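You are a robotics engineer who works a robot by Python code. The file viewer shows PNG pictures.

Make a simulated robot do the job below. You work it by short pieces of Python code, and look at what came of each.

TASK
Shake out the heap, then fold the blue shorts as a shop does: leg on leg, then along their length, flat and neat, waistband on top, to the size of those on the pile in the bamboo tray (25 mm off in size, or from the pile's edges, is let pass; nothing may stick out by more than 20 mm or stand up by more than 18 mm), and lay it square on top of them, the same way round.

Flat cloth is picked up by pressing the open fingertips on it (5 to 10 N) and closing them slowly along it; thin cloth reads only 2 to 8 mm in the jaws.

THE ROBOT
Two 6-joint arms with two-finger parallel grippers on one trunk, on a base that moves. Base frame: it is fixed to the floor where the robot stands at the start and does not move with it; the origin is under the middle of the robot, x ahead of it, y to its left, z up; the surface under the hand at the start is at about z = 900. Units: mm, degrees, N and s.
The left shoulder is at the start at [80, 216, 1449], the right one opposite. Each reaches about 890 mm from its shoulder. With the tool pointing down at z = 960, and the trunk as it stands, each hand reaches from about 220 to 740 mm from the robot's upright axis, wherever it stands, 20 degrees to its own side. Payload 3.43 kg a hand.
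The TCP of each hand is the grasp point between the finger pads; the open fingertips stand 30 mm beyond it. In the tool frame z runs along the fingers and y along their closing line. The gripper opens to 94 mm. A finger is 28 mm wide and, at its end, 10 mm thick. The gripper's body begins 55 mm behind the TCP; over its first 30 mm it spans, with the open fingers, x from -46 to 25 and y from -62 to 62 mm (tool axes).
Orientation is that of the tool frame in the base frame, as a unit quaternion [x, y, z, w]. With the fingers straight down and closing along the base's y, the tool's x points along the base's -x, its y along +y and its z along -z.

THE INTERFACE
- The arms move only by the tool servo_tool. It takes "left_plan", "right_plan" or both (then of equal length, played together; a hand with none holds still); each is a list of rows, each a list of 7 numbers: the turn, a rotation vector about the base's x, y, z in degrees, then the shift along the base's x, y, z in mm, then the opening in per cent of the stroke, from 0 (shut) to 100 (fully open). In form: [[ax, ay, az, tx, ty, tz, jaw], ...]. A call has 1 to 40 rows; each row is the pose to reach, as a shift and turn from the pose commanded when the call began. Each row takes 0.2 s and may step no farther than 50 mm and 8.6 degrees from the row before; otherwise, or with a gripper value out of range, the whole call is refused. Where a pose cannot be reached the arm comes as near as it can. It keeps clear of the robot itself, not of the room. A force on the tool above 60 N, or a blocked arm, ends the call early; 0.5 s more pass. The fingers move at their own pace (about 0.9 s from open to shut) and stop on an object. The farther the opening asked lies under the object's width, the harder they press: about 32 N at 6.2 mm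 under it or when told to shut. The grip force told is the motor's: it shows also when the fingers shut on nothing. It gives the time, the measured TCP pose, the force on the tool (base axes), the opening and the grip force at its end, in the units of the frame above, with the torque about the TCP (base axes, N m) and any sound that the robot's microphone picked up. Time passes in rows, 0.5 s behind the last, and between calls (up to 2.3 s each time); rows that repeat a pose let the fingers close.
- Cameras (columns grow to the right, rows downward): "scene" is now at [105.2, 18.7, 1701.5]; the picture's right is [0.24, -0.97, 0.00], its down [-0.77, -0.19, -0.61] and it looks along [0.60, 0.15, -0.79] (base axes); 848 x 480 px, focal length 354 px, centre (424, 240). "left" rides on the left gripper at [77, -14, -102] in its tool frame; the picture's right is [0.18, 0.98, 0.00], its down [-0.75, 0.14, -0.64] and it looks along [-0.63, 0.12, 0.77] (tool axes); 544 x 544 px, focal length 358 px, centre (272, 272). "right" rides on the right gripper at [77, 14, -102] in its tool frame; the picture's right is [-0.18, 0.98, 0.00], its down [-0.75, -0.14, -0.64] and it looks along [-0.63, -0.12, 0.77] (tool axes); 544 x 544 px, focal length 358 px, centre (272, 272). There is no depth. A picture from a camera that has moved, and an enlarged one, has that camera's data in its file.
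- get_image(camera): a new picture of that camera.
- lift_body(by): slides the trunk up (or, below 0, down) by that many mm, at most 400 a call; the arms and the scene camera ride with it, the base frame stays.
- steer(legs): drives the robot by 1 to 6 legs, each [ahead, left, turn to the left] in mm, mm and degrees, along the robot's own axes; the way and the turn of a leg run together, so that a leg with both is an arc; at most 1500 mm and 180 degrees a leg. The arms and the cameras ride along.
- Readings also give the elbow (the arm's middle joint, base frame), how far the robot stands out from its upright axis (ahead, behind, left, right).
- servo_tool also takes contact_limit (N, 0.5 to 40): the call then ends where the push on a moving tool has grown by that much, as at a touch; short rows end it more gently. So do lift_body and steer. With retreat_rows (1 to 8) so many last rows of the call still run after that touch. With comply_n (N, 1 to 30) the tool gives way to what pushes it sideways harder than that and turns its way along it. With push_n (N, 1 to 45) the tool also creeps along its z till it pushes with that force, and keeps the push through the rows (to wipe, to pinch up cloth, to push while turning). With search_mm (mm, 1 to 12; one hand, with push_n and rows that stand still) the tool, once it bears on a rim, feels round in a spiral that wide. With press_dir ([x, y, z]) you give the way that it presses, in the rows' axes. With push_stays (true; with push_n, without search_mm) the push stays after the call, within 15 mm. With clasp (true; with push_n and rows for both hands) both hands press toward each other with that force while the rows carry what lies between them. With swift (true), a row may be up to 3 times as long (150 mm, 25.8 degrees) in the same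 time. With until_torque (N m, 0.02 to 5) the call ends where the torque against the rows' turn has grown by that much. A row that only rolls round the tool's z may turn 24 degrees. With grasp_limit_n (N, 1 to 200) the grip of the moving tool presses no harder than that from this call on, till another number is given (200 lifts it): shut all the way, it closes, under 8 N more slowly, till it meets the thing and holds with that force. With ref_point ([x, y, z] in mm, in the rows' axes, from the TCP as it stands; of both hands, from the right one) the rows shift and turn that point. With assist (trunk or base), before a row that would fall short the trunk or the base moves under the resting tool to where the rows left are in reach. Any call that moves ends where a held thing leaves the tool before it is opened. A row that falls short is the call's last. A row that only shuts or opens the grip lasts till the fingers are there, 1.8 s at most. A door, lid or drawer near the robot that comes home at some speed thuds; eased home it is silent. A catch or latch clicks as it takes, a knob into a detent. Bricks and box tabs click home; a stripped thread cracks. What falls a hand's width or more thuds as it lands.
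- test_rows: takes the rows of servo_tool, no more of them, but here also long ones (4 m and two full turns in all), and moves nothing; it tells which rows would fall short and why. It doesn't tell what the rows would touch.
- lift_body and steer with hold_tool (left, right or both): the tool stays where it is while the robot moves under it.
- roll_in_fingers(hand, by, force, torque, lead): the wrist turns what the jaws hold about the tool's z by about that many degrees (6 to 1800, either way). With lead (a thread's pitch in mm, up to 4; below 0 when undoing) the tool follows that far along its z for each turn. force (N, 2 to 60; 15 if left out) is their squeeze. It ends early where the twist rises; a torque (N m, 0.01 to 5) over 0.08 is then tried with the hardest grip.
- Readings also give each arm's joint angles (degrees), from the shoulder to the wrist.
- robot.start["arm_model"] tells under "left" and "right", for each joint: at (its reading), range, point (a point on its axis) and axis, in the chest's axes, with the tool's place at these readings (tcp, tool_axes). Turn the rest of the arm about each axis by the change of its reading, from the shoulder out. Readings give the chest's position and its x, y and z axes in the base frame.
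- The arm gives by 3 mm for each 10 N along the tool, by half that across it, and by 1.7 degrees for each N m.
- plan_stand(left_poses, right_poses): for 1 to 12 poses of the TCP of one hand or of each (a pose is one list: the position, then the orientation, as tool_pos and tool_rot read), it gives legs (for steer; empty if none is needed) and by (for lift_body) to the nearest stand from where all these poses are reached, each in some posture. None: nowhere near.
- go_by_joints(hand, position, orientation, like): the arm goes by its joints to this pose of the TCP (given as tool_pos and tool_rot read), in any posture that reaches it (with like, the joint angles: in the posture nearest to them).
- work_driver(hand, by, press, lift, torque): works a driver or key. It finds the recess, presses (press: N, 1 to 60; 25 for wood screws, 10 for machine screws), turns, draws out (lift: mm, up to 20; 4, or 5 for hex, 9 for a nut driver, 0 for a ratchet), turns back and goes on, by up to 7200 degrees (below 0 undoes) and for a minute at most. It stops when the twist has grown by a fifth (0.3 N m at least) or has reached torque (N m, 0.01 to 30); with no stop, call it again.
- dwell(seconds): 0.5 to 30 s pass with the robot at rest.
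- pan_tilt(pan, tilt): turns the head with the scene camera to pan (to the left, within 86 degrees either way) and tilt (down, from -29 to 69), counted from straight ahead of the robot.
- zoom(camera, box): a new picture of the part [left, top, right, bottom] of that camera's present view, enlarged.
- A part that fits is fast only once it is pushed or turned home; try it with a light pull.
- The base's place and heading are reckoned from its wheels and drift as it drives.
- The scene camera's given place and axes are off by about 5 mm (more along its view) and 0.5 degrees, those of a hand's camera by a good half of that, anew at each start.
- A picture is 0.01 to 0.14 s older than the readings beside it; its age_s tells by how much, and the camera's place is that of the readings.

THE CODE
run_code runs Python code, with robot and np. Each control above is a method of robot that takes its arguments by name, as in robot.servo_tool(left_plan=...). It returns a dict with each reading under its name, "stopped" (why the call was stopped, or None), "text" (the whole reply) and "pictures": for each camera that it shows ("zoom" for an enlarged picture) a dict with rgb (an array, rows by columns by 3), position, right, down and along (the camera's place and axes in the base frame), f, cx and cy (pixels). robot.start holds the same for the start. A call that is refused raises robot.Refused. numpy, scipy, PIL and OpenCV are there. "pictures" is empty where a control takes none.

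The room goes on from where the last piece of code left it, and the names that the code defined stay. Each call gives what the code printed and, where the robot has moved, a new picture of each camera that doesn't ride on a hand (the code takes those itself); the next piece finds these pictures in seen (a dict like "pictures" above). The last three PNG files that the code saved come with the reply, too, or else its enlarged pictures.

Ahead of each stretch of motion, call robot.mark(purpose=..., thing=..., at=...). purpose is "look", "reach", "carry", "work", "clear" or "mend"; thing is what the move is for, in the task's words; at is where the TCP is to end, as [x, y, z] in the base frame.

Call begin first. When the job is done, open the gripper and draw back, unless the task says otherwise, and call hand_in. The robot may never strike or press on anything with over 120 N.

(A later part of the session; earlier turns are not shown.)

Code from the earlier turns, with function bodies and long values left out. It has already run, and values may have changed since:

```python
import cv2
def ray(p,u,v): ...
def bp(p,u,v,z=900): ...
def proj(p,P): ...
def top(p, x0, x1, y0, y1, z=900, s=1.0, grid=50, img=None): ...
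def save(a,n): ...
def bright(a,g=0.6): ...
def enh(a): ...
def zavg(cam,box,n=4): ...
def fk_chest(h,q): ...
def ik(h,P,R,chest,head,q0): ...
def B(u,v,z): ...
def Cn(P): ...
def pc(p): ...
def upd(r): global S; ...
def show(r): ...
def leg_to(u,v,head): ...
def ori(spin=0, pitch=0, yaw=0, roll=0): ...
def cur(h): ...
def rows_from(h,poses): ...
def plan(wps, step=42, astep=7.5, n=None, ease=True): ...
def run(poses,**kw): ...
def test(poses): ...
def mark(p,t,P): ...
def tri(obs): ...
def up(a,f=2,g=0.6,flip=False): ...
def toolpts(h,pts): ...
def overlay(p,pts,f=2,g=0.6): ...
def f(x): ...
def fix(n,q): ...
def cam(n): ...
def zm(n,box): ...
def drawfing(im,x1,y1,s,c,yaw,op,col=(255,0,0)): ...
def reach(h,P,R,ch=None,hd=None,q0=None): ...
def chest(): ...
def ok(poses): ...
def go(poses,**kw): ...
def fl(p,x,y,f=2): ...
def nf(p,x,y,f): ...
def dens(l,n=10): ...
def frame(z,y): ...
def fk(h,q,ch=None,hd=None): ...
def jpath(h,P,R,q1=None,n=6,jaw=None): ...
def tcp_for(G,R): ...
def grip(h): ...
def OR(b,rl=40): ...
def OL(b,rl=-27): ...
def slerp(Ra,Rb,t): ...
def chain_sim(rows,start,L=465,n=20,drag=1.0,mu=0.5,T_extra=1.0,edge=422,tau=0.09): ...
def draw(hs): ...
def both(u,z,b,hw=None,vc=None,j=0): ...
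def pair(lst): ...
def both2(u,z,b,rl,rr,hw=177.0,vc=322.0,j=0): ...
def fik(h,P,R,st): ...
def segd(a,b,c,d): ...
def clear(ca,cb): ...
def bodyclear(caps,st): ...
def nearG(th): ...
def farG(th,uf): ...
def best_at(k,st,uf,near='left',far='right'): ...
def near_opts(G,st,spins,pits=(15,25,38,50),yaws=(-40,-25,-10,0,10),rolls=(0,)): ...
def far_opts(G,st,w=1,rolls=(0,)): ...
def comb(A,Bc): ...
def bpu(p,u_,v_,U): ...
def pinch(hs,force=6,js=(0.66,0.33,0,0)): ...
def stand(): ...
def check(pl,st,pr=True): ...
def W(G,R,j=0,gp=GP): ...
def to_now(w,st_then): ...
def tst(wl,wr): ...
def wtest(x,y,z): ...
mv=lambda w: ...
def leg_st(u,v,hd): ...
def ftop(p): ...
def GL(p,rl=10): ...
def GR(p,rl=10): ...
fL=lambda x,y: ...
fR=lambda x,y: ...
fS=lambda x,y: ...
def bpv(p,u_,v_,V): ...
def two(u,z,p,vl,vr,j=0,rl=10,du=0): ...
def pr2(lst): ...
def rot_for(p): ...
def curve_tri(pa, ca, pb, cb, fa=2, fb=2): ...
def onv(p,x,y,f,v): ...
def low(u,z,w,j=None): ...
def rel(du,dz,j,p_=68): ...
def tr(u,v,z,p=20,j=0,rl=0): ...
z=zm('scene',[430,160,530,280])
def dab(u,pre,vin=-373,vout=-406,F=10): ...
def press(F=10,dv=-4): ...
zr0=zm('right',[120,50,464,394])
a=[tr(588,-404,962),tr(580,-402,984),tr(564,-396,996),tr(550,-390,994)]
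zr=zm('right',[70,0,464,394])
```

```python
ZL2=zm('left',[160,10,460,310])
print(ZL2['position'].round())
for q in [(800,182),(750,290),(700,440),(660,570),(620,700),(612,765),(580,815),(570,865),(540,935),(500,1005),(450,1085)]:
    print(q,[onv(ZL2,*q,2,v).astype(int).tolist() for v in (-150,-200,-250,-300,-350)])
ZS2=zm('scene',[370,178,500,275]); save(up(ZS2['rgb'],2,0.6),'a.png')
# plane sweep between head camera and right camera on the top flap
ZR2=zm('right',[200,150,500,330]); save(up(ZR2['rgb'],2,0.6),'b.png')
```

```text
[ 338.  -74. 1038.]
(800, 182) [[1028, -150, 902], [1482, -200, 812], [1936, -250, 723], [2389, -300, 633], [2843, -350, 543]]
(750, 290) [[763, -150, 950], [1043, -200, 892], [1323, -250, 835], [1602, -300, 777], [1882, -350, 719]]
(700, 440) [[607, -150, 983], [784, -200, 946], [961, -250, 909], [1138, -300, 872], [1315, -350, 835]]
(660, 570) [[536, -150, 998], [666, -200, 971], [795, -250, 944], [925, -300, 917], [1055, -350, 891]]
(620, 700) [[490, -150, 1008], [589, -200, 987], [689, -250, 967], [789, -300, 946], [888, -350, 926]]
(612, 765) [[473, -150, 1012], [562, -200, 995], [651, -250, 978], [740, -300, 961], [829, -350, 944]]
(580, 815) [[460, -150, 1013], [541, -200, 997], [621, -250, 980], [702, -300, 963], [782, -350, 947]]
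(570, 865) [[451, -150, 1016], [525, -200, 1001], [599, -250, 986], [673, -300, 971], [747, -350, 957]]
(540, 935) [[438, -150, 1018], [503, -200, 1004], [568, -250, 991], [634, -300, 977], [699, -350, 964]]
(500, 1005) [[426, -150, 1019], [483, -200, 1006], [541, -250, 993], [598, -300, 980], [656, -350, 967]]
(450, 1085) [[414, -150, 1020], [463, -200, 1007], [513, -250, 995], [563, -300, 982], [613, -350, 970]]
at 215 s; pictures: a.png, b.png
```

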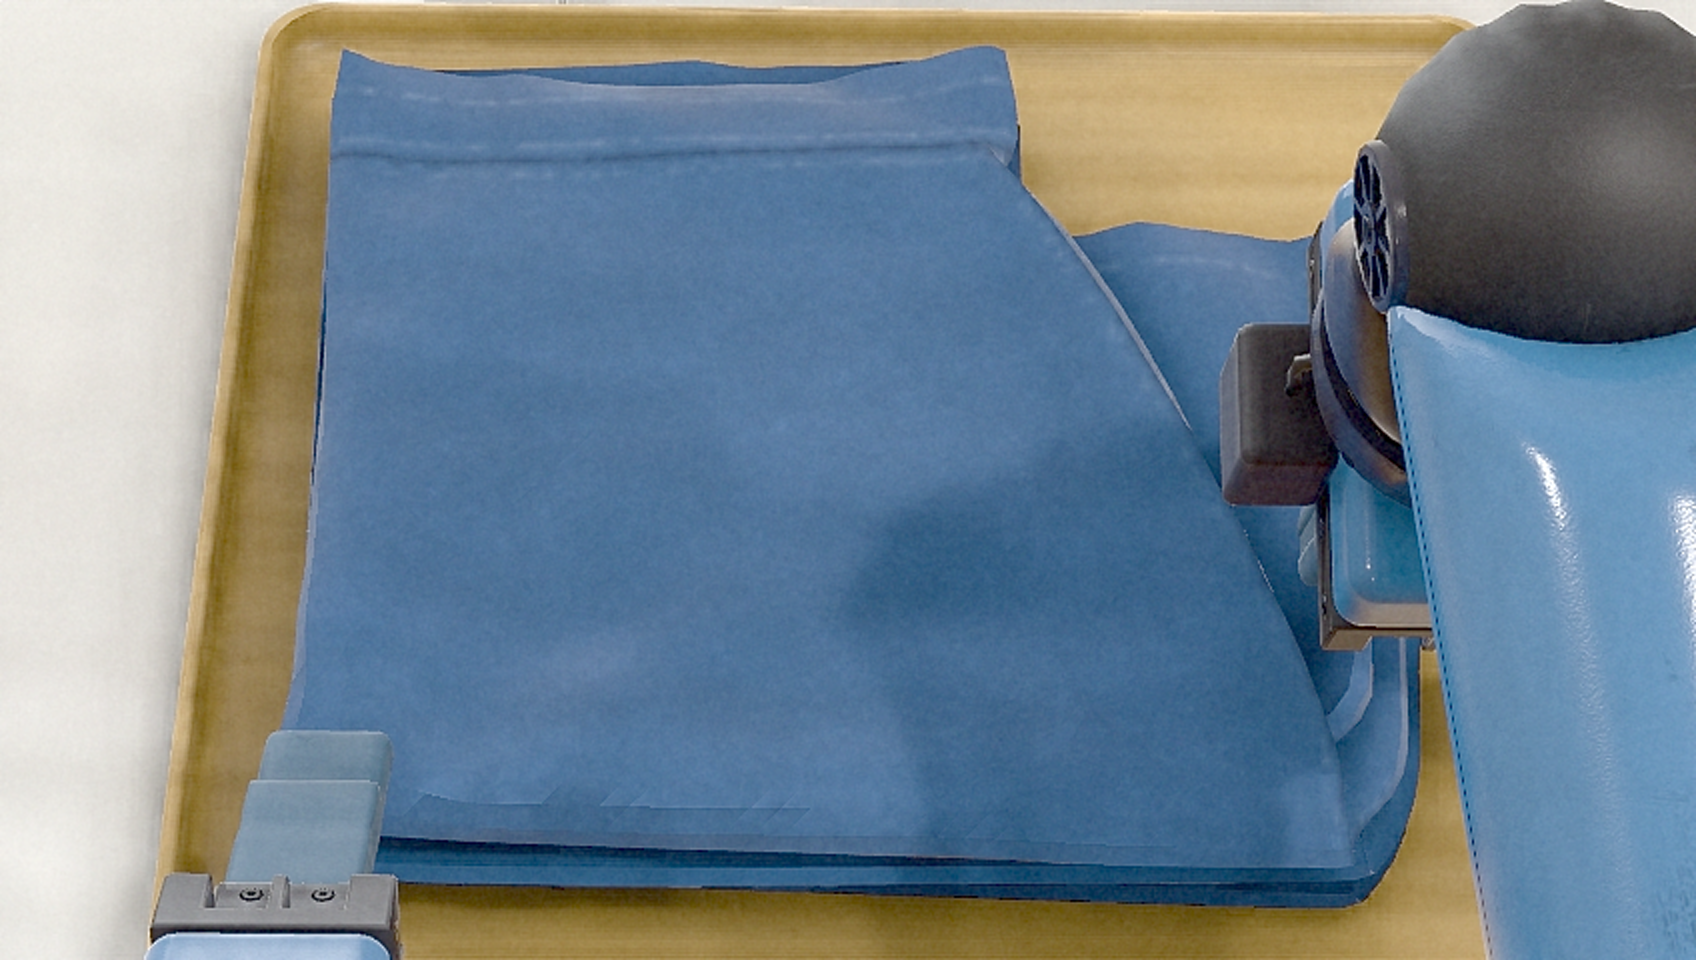

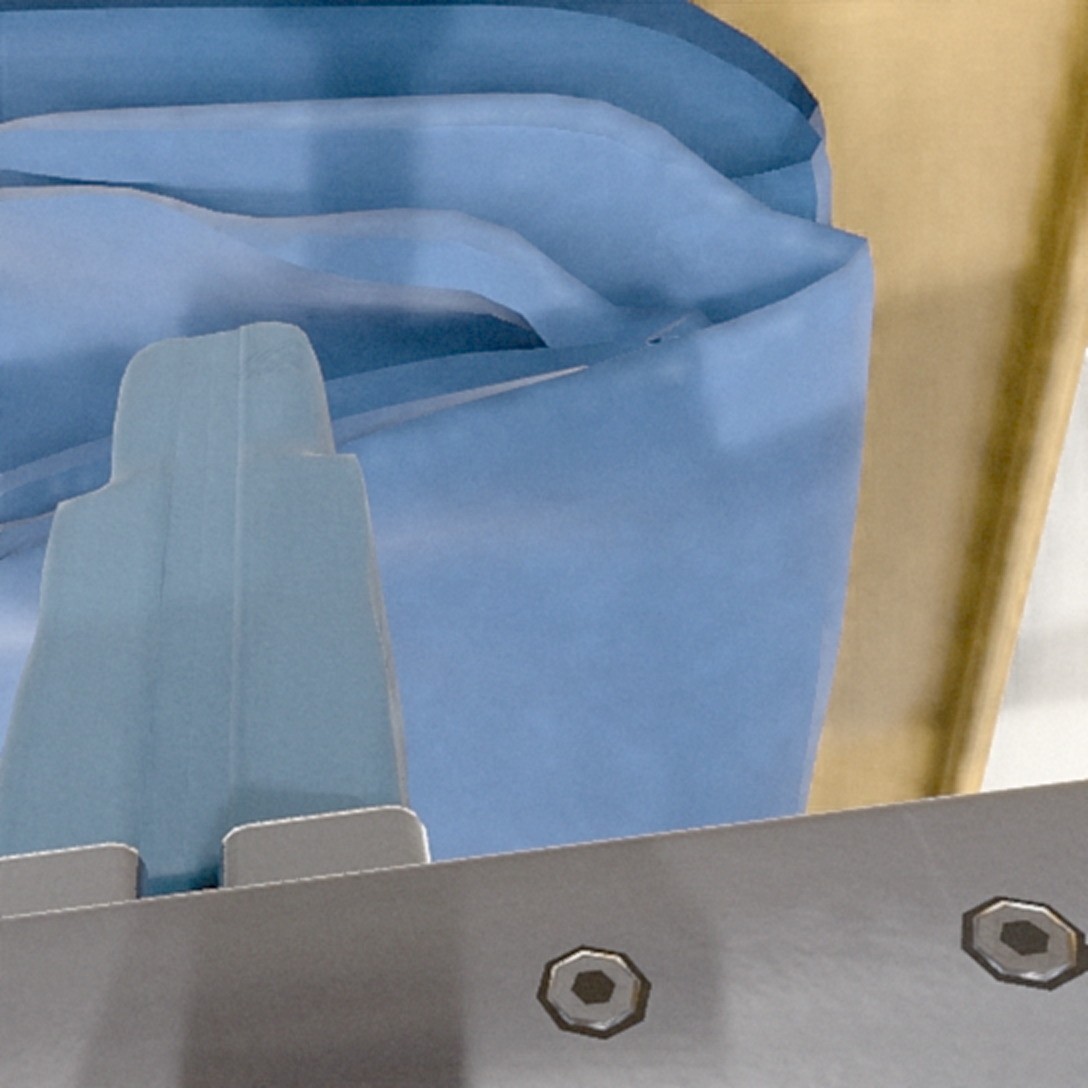

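```python
from scipy.ndimage import gaussian_filter as gf, uniform_filter as uf
def ortho(p,u0,u1,v0,v1,z,s=2):
    g=p['rgb'].astype(np.float32); g=np.log(g[...,2]+g[...,1]+g[...,0]+10)
    xs=np.arange(u1,u0,-1/s); ys=np.arange(v1,v0,-1/s); X,Y=np.meshgrid(xs,ys,indexing='ij')
    uv=proj(p,np.stack([X,Y,np.full_like(X,z)],-1)).astype(np.float32)
    return cv2.remap(g,uv[...,0],uv[...,1],cv2.INTER_LINEAR,borderValue=0)
def sweep(pa,pb,u0,u1,v0,v1,zs,s=2,win=22,s1=0.7,s2=3):
    C=[]
    for z_ in zs:
        A=ortho(pa,u0,u1,v0,v1,z_,s); Bm=ortho(pb,u0,u1,v0,v1,z_,s)
        A=gf(A,s1*s)-gf(A,s2*s); Bm=gf(Bm,s1*s)-gf(Bm,s2*s)
        A=np.clip(A,-.02,.02); Bm=np.clip(Bm,-.02,.02); w=int(win*s)
        C.append(uf(A*Bm,w)/np.sqrt(uf(A*A,w)*uf(Bm*Bm,w)+1e-14))
    C=np.array(C); return np.array(zs)[C.argmax(0)],C.max(0)
def table(Z,Cf,u0,u1,v0,v1,s=2,st=15,th=0.3):
    vs=list(range(v1-10,v0+5,-st)); print('     '+' '.join('%5d'%v for v in vs))
    for u in range(u1-10,u0+5,-st):
        print('%4d '%u+' '.join(('%5d'%Z[int((u1-u)*s),int((v1-v)*s)] if Cf[int((u1-u)*s),int((v1-v)*s)]>th else '    .') for v in vs))
SA=zm('scene',[420,205,500,275]); RB=zm('right',[230,190,450,330])
Z,Cf=sweep(SA,RB,480,600,-400,-280,np.arange(945,990,1.0)); table(Z,Cf,480,600,-400,-280,st=12); print(np.percentile(Cf,[50,90,99]))
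save(top(ZS2,440,820,-470,-80,z=955,s=2.2,img=bright(ZS2['rgb'])),'c.png')
```

```text
-290  -302  -314  -326  -338  -350  -362  -374  -386
 590   974   977     .     .     .   989     .   962     .
 578   977   978     .     .     .     .     .   964   965
 566   963     .     .     .     .     .     .     .     .
 554     .   964     .     .     .     .     .     .   988
 542   988   964   958     .     .     .     .   969   957
 530   985   960   959   959   960   960   979   983   958
 518   956     .     .   960   960   946     .   983   982
 506   956   989     .   978   961   961   962   964   962
 494   964   966     .   962   961     .   957   959   958
[0.32484099 0.49303099 0.62082282]
at 215 s; pictures: c.png
```

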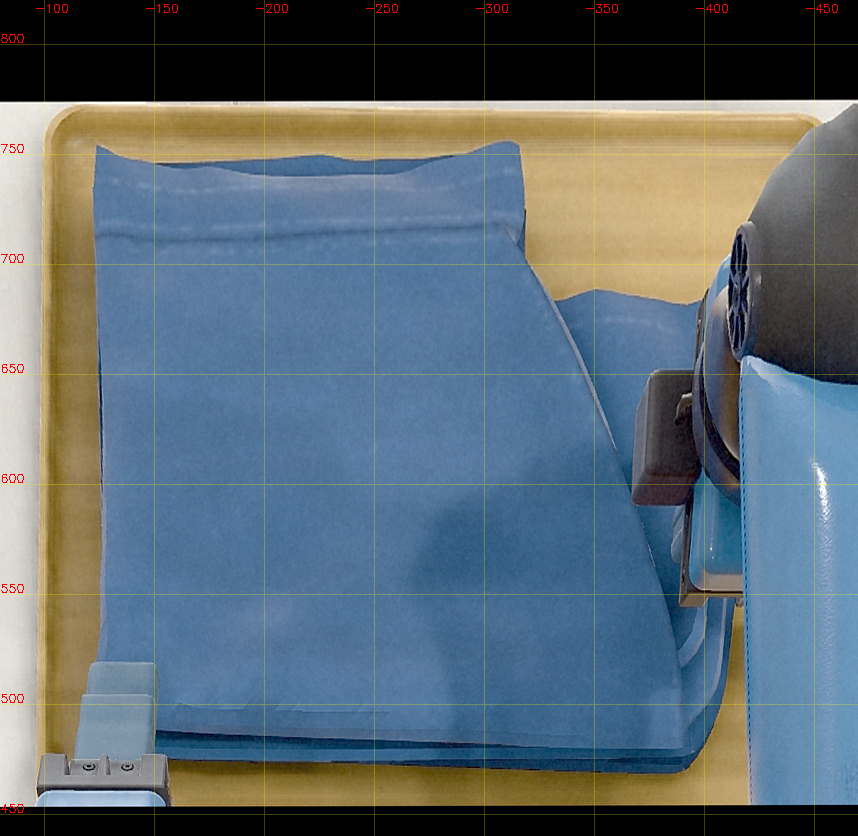

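```python
print('nose R',tri([nf(ZS2,1355,862,2),nf(ZR2,868,242,2)]))
print('pile NR',tri([nf(ZS2,1375,880,2),nf(ZR2,822,140,2)]))
print('pile NR low',tri([nf(ZS2,1362,903,2),nf(ZR2,818,105,2)]))
for q in [(872,300),(862,450),(845,600),(822,720),(808,810)]:
    print(q,[bp(ZR2,*nf(ZR2,*q,2)[1:],zz).round().tolist() for zz in (945,950,955)])
for q in [(1340,866),(1100,862),(900,857),(700,850),(500,842),(390,838)]:
    print(q,[bp(ZS2,*nf(ZS2,*q,2)[1:],zz).round().tolist() for zz in (945,950,955)])
print('rimL',tri([nf(ZS2,343,49,2),nf(ZL2,803,177,2)]))
print('rimR',tri([nf(ZS2,1003,49,2),nf(zr,826-816,553,1.5)]))
print('pile edge',[bp(ZS2,*nf(ZS2,*q,2)[1:],923).round().tolist() for q in [(1340,881),(1100,878),(700,872),(420,868)]])
```

```text
nose R (array([ 484.8, -392.9,  948.1]), [array([1.2, 1.3]), array([-3.2,  3. ])])
pile NR (array([ 490.1, -400.1,  931.8]), [array([-0.3, -0.4]), array([ 0.7, -0.6])])
pile NR low (array([ 491.2, -399.2,  917.7]), [array([0.2, 0.1]), array([-0.4,  0.4])])
(872, 300) [[483.0, -385.0, 945.0], [483.0, -387.0, 950.0], [483.0, -390.0, 955.0]]
(862, 450) [[482.0, -363.0, 945.0], [482.0, -366.0, 950.0], [482.0, -369.0, 955.0]]
(845, 600) [[482.0, -337.0, 945.0], [482.0, -341.0, 950.0], [482.0, -345.0, 955.0]]
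(822, 720) [[483.0, -313.0, 945.0], [483.0, -317.0, 950.0], [483.0, -322.0, 955.0]]
(808, 810) [[483.0, -291.0, 945.0], [484.0, -297.0, 950.0], [484.0, -302.0, 955.0]]
(1340, 866) [[486.0, -389.0, 945.0], [483.0, -388.0, 950.0], [480.0, -387.0, 955.0]]
(1100, 862) [[487.0, -329.0, 945.0], [484.0, -329.0, 950.0], [481.0, -328.0, 955.0]]
(900, 857) [[489.0, -280.0, 945.0], [486.0, -279.0, 950.0], [483.0, -279.0, 955.0]]
(700, 850) [[490.0, -230.0, 945.0], [488.0, -230.0, 950.0], [485.0, -230.0, 955.0]]
(500, 842) [[493.0, -180.0, 945.0], [490.0, -180.0, 950.0], [487.0, -180.0, 955.0]]
(390, 838) [[494.0, -152.0, 945.0], [491.0, -153.0, 950.0], [488.0, -153.0, 955.0]]
rimL (array([ 755. , -121.2,  955.5]), [array([-4.6, -1.6]), array([-3.3,  4.9])])
rimR (array([ 749.5, -314.6,  959.7]), [array([-0.5,  0.8]), array([-1.1,  0.1])])
pile edge [[495.0, -393.0, 923.0], [496.0, -332.0, 923.0], [497.0, -229.0, 923.0], [498.0, -158.0, 923.0]]
at 215 s; pictures: none, as the robot has not moved
```

```python
def tl(u,v,z,p=62,j=0,rl=0): return W((u,v,z),GL(p,rl),j,29)
pl=plan({'left':[tl(462,-152,988,62,15),tl(466,-162,966),tl(476,-165,951.5)],'right':[tr(490,-365,992,46),tr(465,-352,968,60),tr(471,-350,951.5,62)]},step=26,astep=7)
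for k in (1,2,3,4):
    pl['left'].append(tl(476+23*k/4,-165,951.5)); pl['right'].append(tr(471+26*k/4,-350,951.5,62))
print(len(pl['left']),check(pl,stand(),False))
mark('work','blue shorts',pl['right'][-1][0])
r=go(pl)
z=zm('scene',[370,178,500,275]); save(up(z['rgb'],2,0.6),'a.png')
pl_=cam('left'); pr_=cam('right')
save(np.hstack([up(pl_['rgb'],1.5),up(pr_['rgb'],1.5)]),'b.png')
save(top(z,440,820,-470,-80,z=952,s=2.2,img=bright(z['rgb'])),'c.png')
```

```text
11 [25. 85. 45.]
stopped: None t 217.5
left C [ 473.8 -165.   964.9] F [-3.6 -0.3  3. ] w 0.0 g 25.1 q [-27.2, -7.3, 0.0, 99.9, -38.3, -40.2, -45.4]
right C [ 471.6 -350.6  964.6] F [-3.  -2.6  3.2] w 0.0 g 25.1 q [-21.1, -10.2, 0.0, 102.4, -32.9, -36.5, -52.2]
at 218 s; pictures: scene, a.png, b.png, c.png
```

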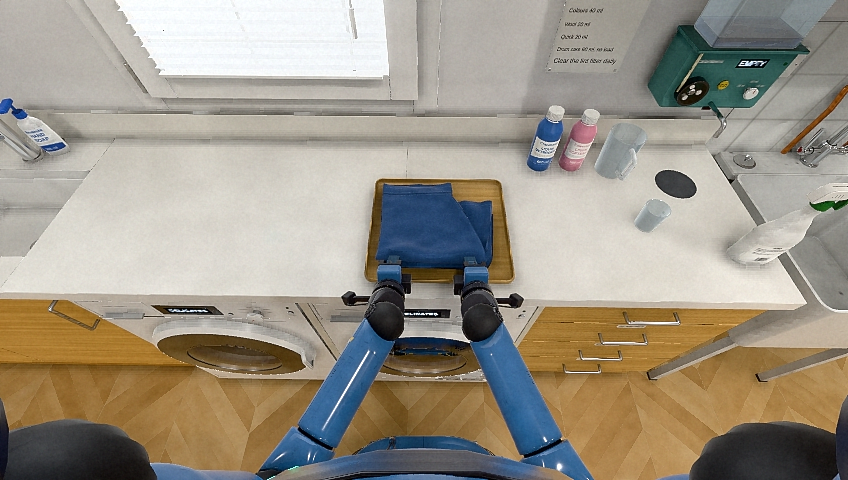

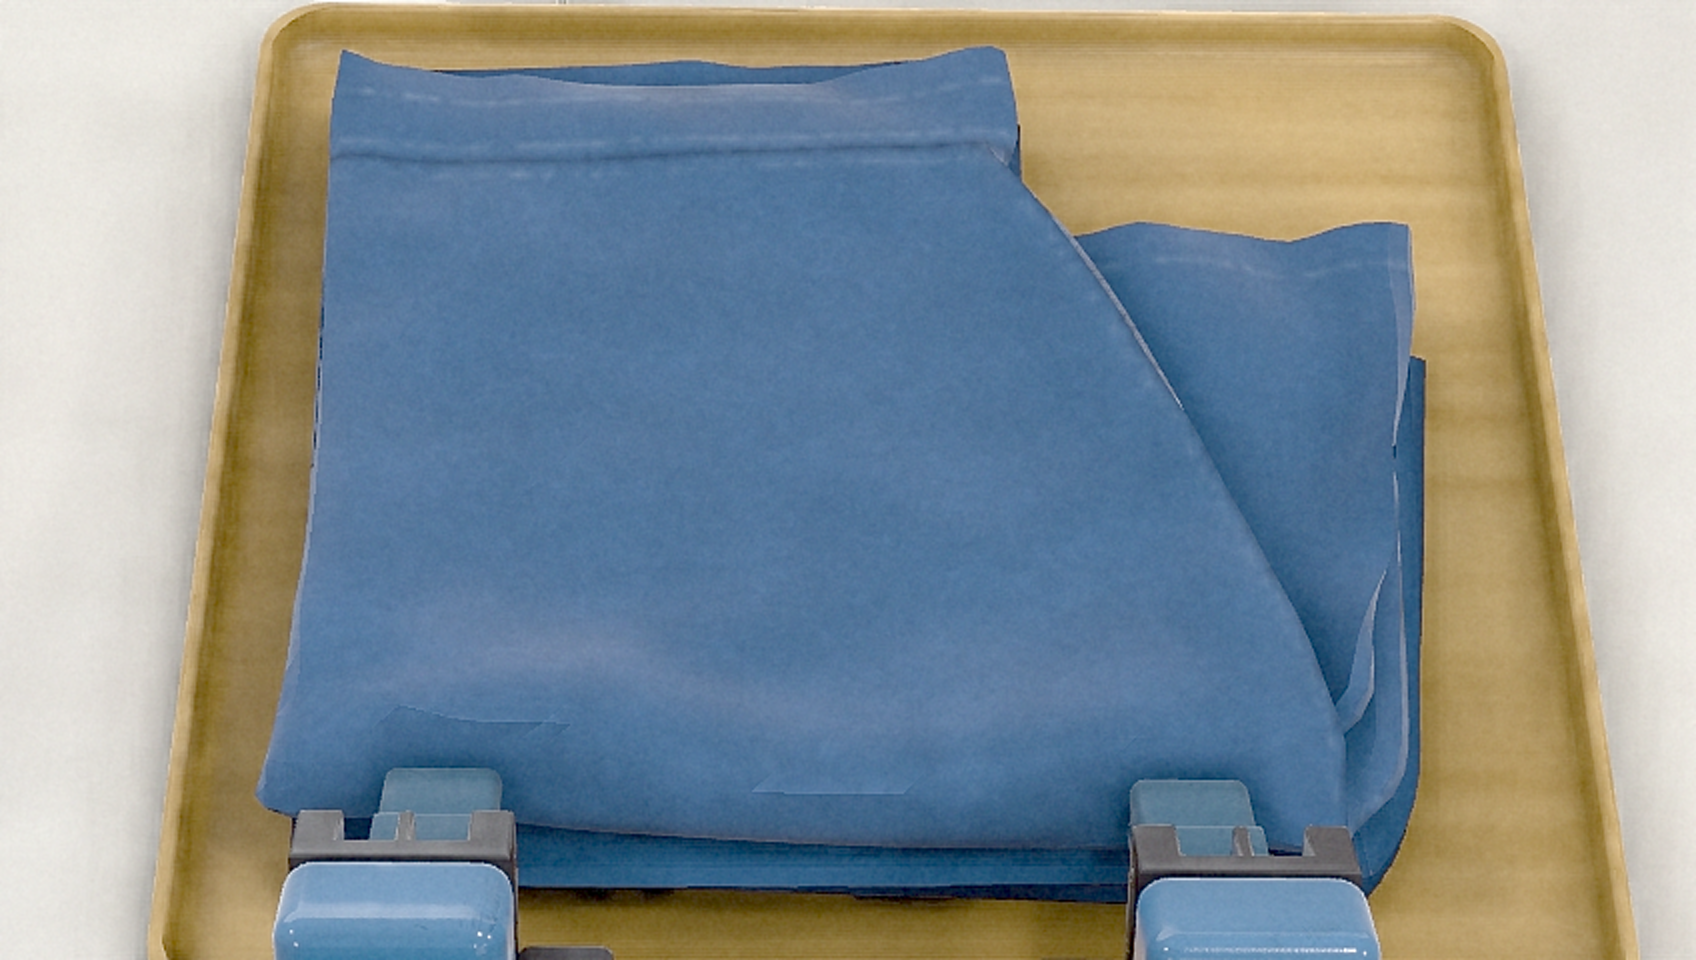

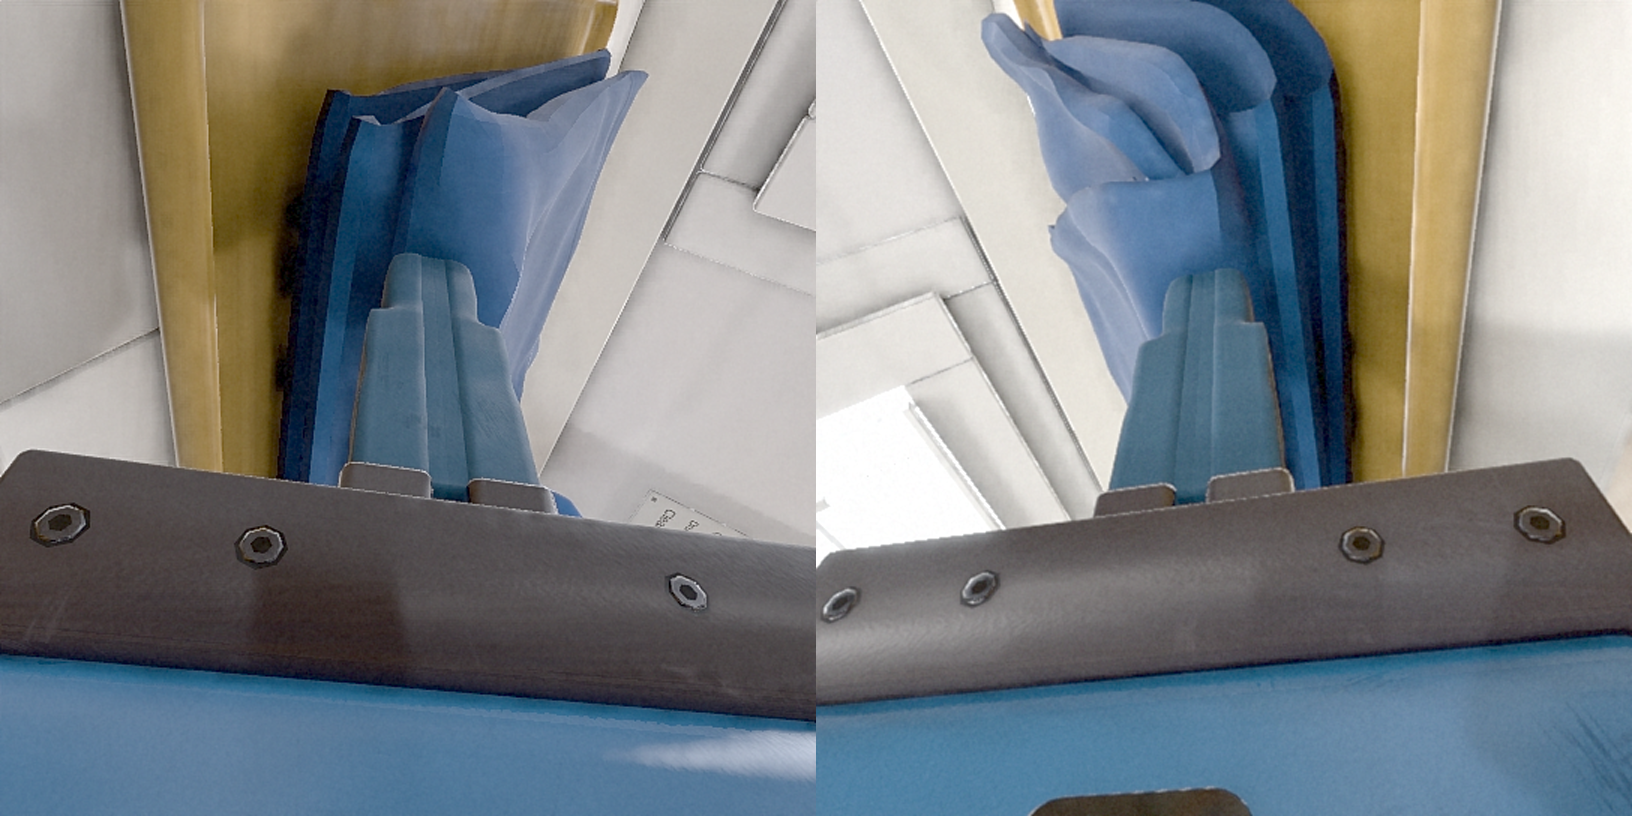

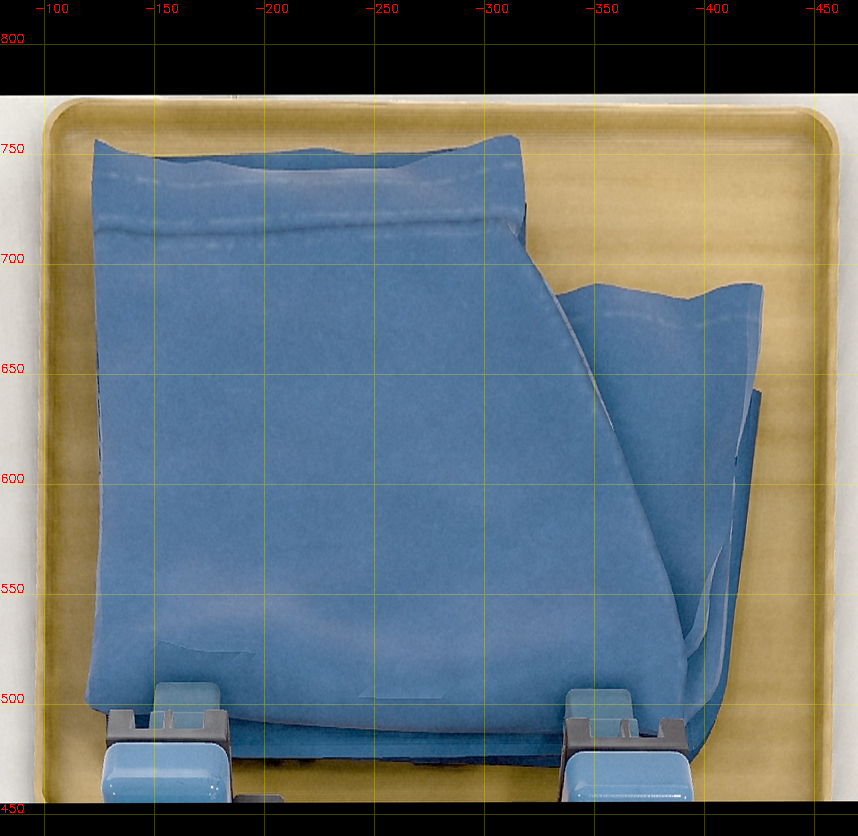

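```python
pl=plan({'left':[tl(484,-165,954),tl(478,-167,975,56),tl(498,-172,1000,40),tl(515,-175,1002,30)],'right':[tr(481,-350,954,62),tr(474,-349,975,56),tr(494,-347,1000,40),tr(511,-345,1002,30)]},step=20,astep=7)
print(len(pl['left']),check(pl,stand(),False))
mark('mend','blue shorts',pl['right'][-1][0])
r=go(pl)
z=zm('scene',[370,178,500,275]); save(up(z['rgb'],2,0.6),'a.png')
pl_=cam('left'); pr_=cam('right')
save(np.hstack([up(pl_['rgb'],1.5),up(pr_['rgb'],1.5)]),'b.png')
```

```text
6 [27. 70. 45.]
stopped: None t 219.3
left C [ 500.5 -174.6 1027.3] F [-1.1 -0.9  2.2] w 0.0 g 24.9 q [-21.7, 11.1, 0.0, 104.6, -10.5, -87.3, -70.8]
right C [ 496.9 -344.5 1027.4] F [-0.5 -1.   2. ] w 0.0 g 24.6 q [-16.3, 8.4, 0.0, 108.1, -8.1, -87.4, -75.1]
at 219 s; pictures: scene, a.png, b.png
```

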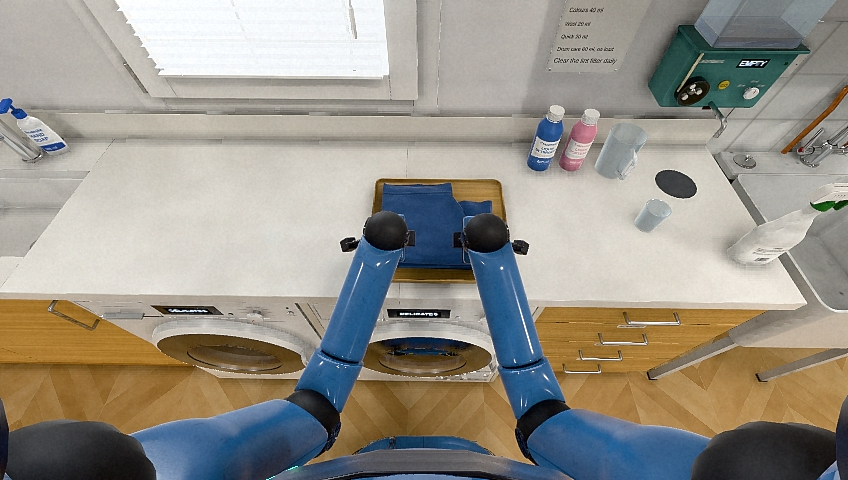

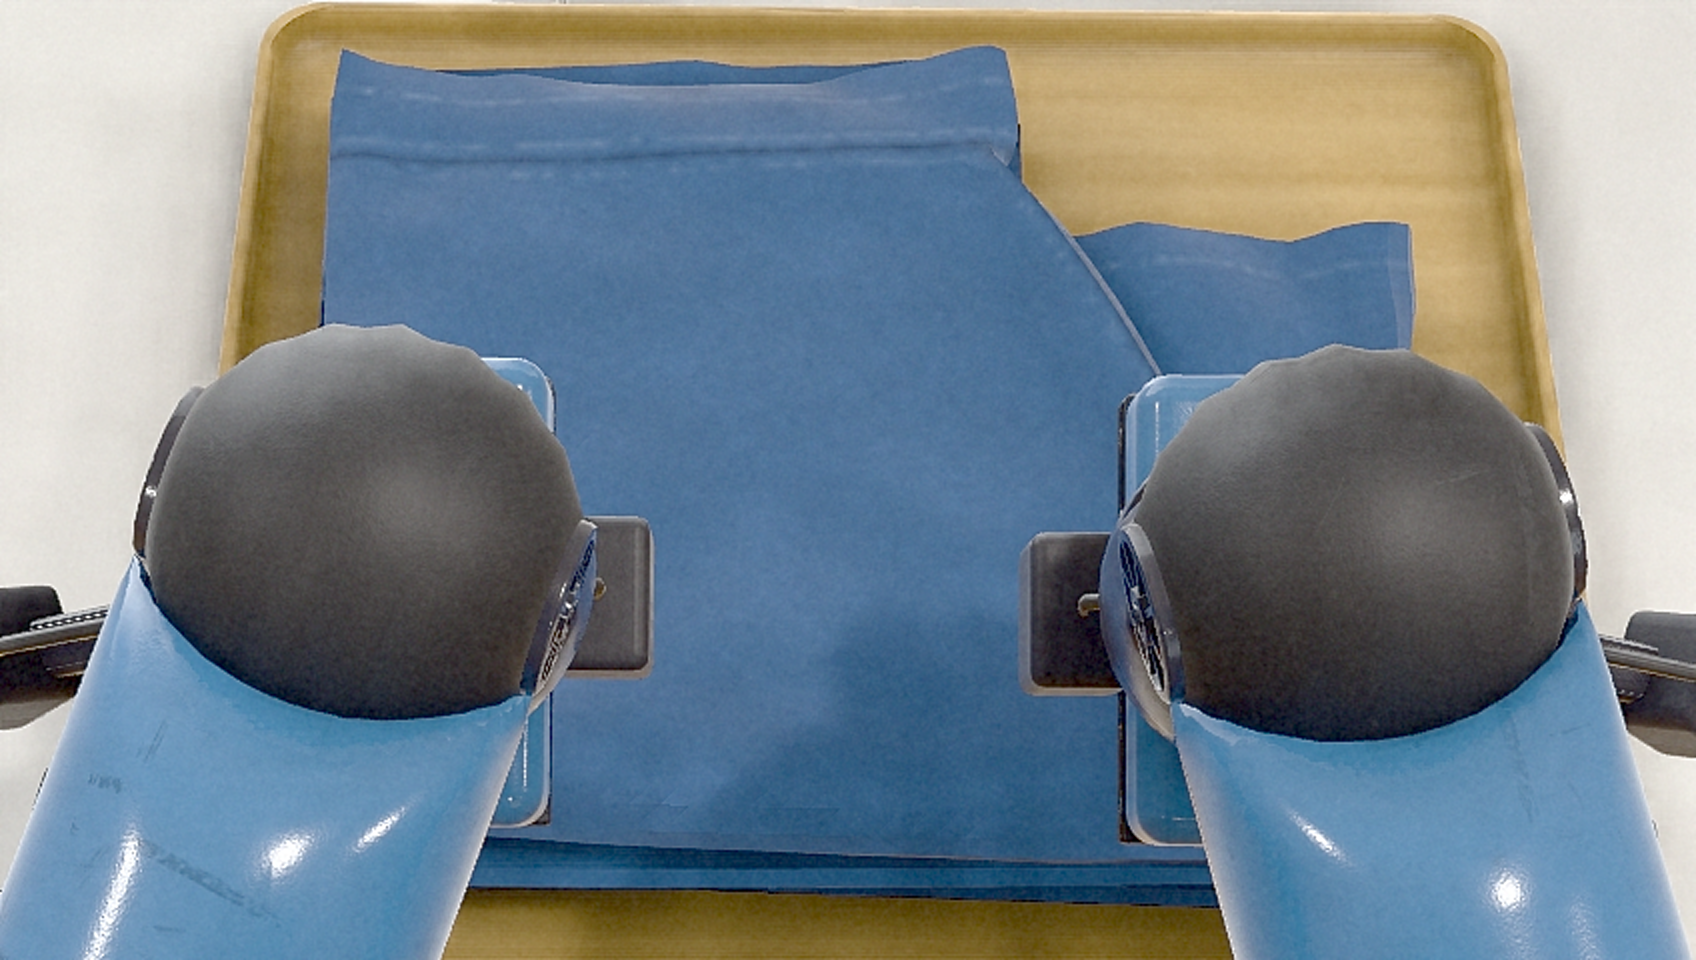

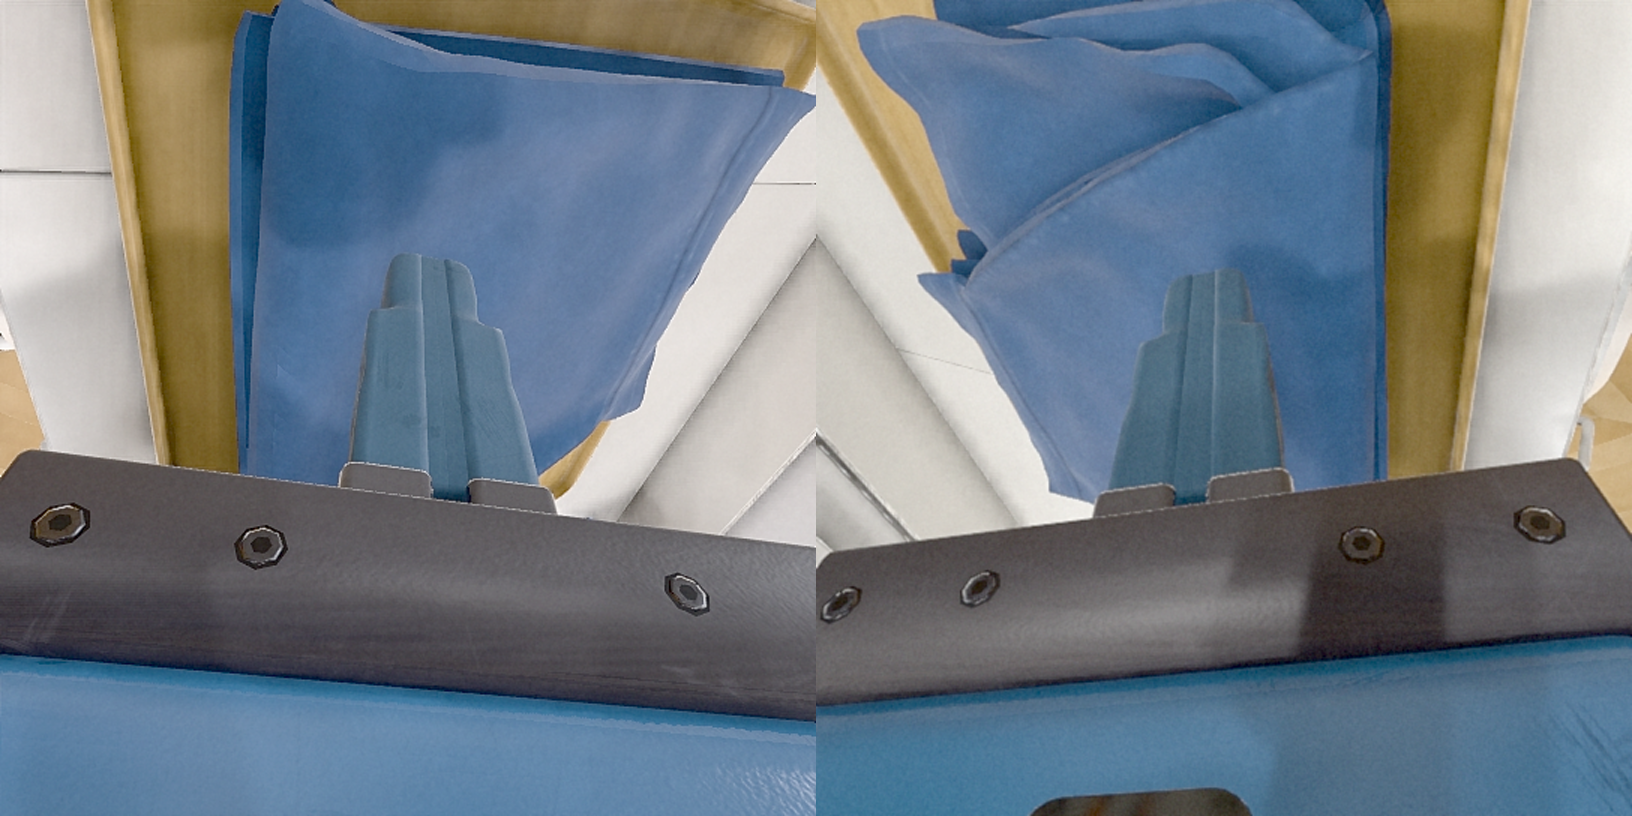

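```python
LA=zm('left',[160,0,400,240]); LB=zm('left',[320,20,544,300]); RA=zm('right',[10,0,230,220]); RB=zm('right',[170,0,400,230]); RC=zm('right',[50,150,250,350])
SA=zm('scene',[385,210,465,270]); SB=zm('scene',[385,178,465,238]); SC_=zm('scene',[430,178,500,238])
zs=np.arange(942,985,1.0)
def best(pairs,box):
    Zs=[];Cs=[]
    for a,b in pairs:
        Z,Cf=sweep(a,b,*box,zs,win=28,s1=0.9,s2=4); Zs.append(Z); Cs.append(Cf)
    Zs=np.array(Zs);Cs=np.array(Cs); k=Cs.argmax(0)
    return np.take_along_axis(Zs,k[None],0)[0],Cs.max(0)
box=(480,760,-430,-115)
Z,Cf=best([(ZS2,LA),(ZS2,LB),(ZS2,RB),(ZS2,RA),(SA,LA),(SA,RB),(SB,LB)],box); table(Z,Cf,*box,st=18,th=0.42)
save(up(RA['rgb'],2),'a.png'); save(up(LB['rgb'],2),'b.png'); save(up(SC_['rgb'],2),'c.png')
```

```text
-125  -143  -161  -179  -197  -215  -233  -251  -269  -287  -305  -323  -341  -359  -377  -395  -413
 750     .   955     .     .     .   943   947   947     .     .     .     .   952   951     .     .     .
 732     .     .     .   961   962   945   962     .     .     .   960   962     .     .     .     .     .
 714   942   958   959   959   961   963   963   963     .   962   962     .     .   949   948   948   951
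 696   942   958   959   959   961   963   963   963   963     .     .     .   975   976   976   970     .
 678   942     .     .   943   949     .     .     .   943   943     .     .     .   957   953   972     .
 660     .     .     .     .   966   975   981     .     .     .     .     .     .   958   976   977     .
 642     .     .     .     .     .   952     .     .     .     .     .     .     .   962     .     .     .
 624   942     .   972     .     .   973   954   955     .     .     .     .     .   960     .     .     .
 606   942     .     .   952     .     .     .     .     .     .     .     .     .     .     .   956     .
 588   944     .     .   943     .     .     .     .     .     .     .     .     .     .     .   975     .
 570   946     .     .     .     .     .     .     .     .   972     .     .     .     .     .     .     .
 552   952     .     .     .     .     .     .     .   976   977   942   942   959     .   944   947     .
 534   983   954     .     .     .     .   961     .   958   964   964     .     .   963   963   957     .
 516   951     .     .     .     .     .     .   983   981   942     .     .     .     .   964   949     .
 498     .     .     .   957   957     .     .     .     .     .     .     .   949     .     .     .     .
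at 219 s; pictures: a.png, b.png, c.png
```

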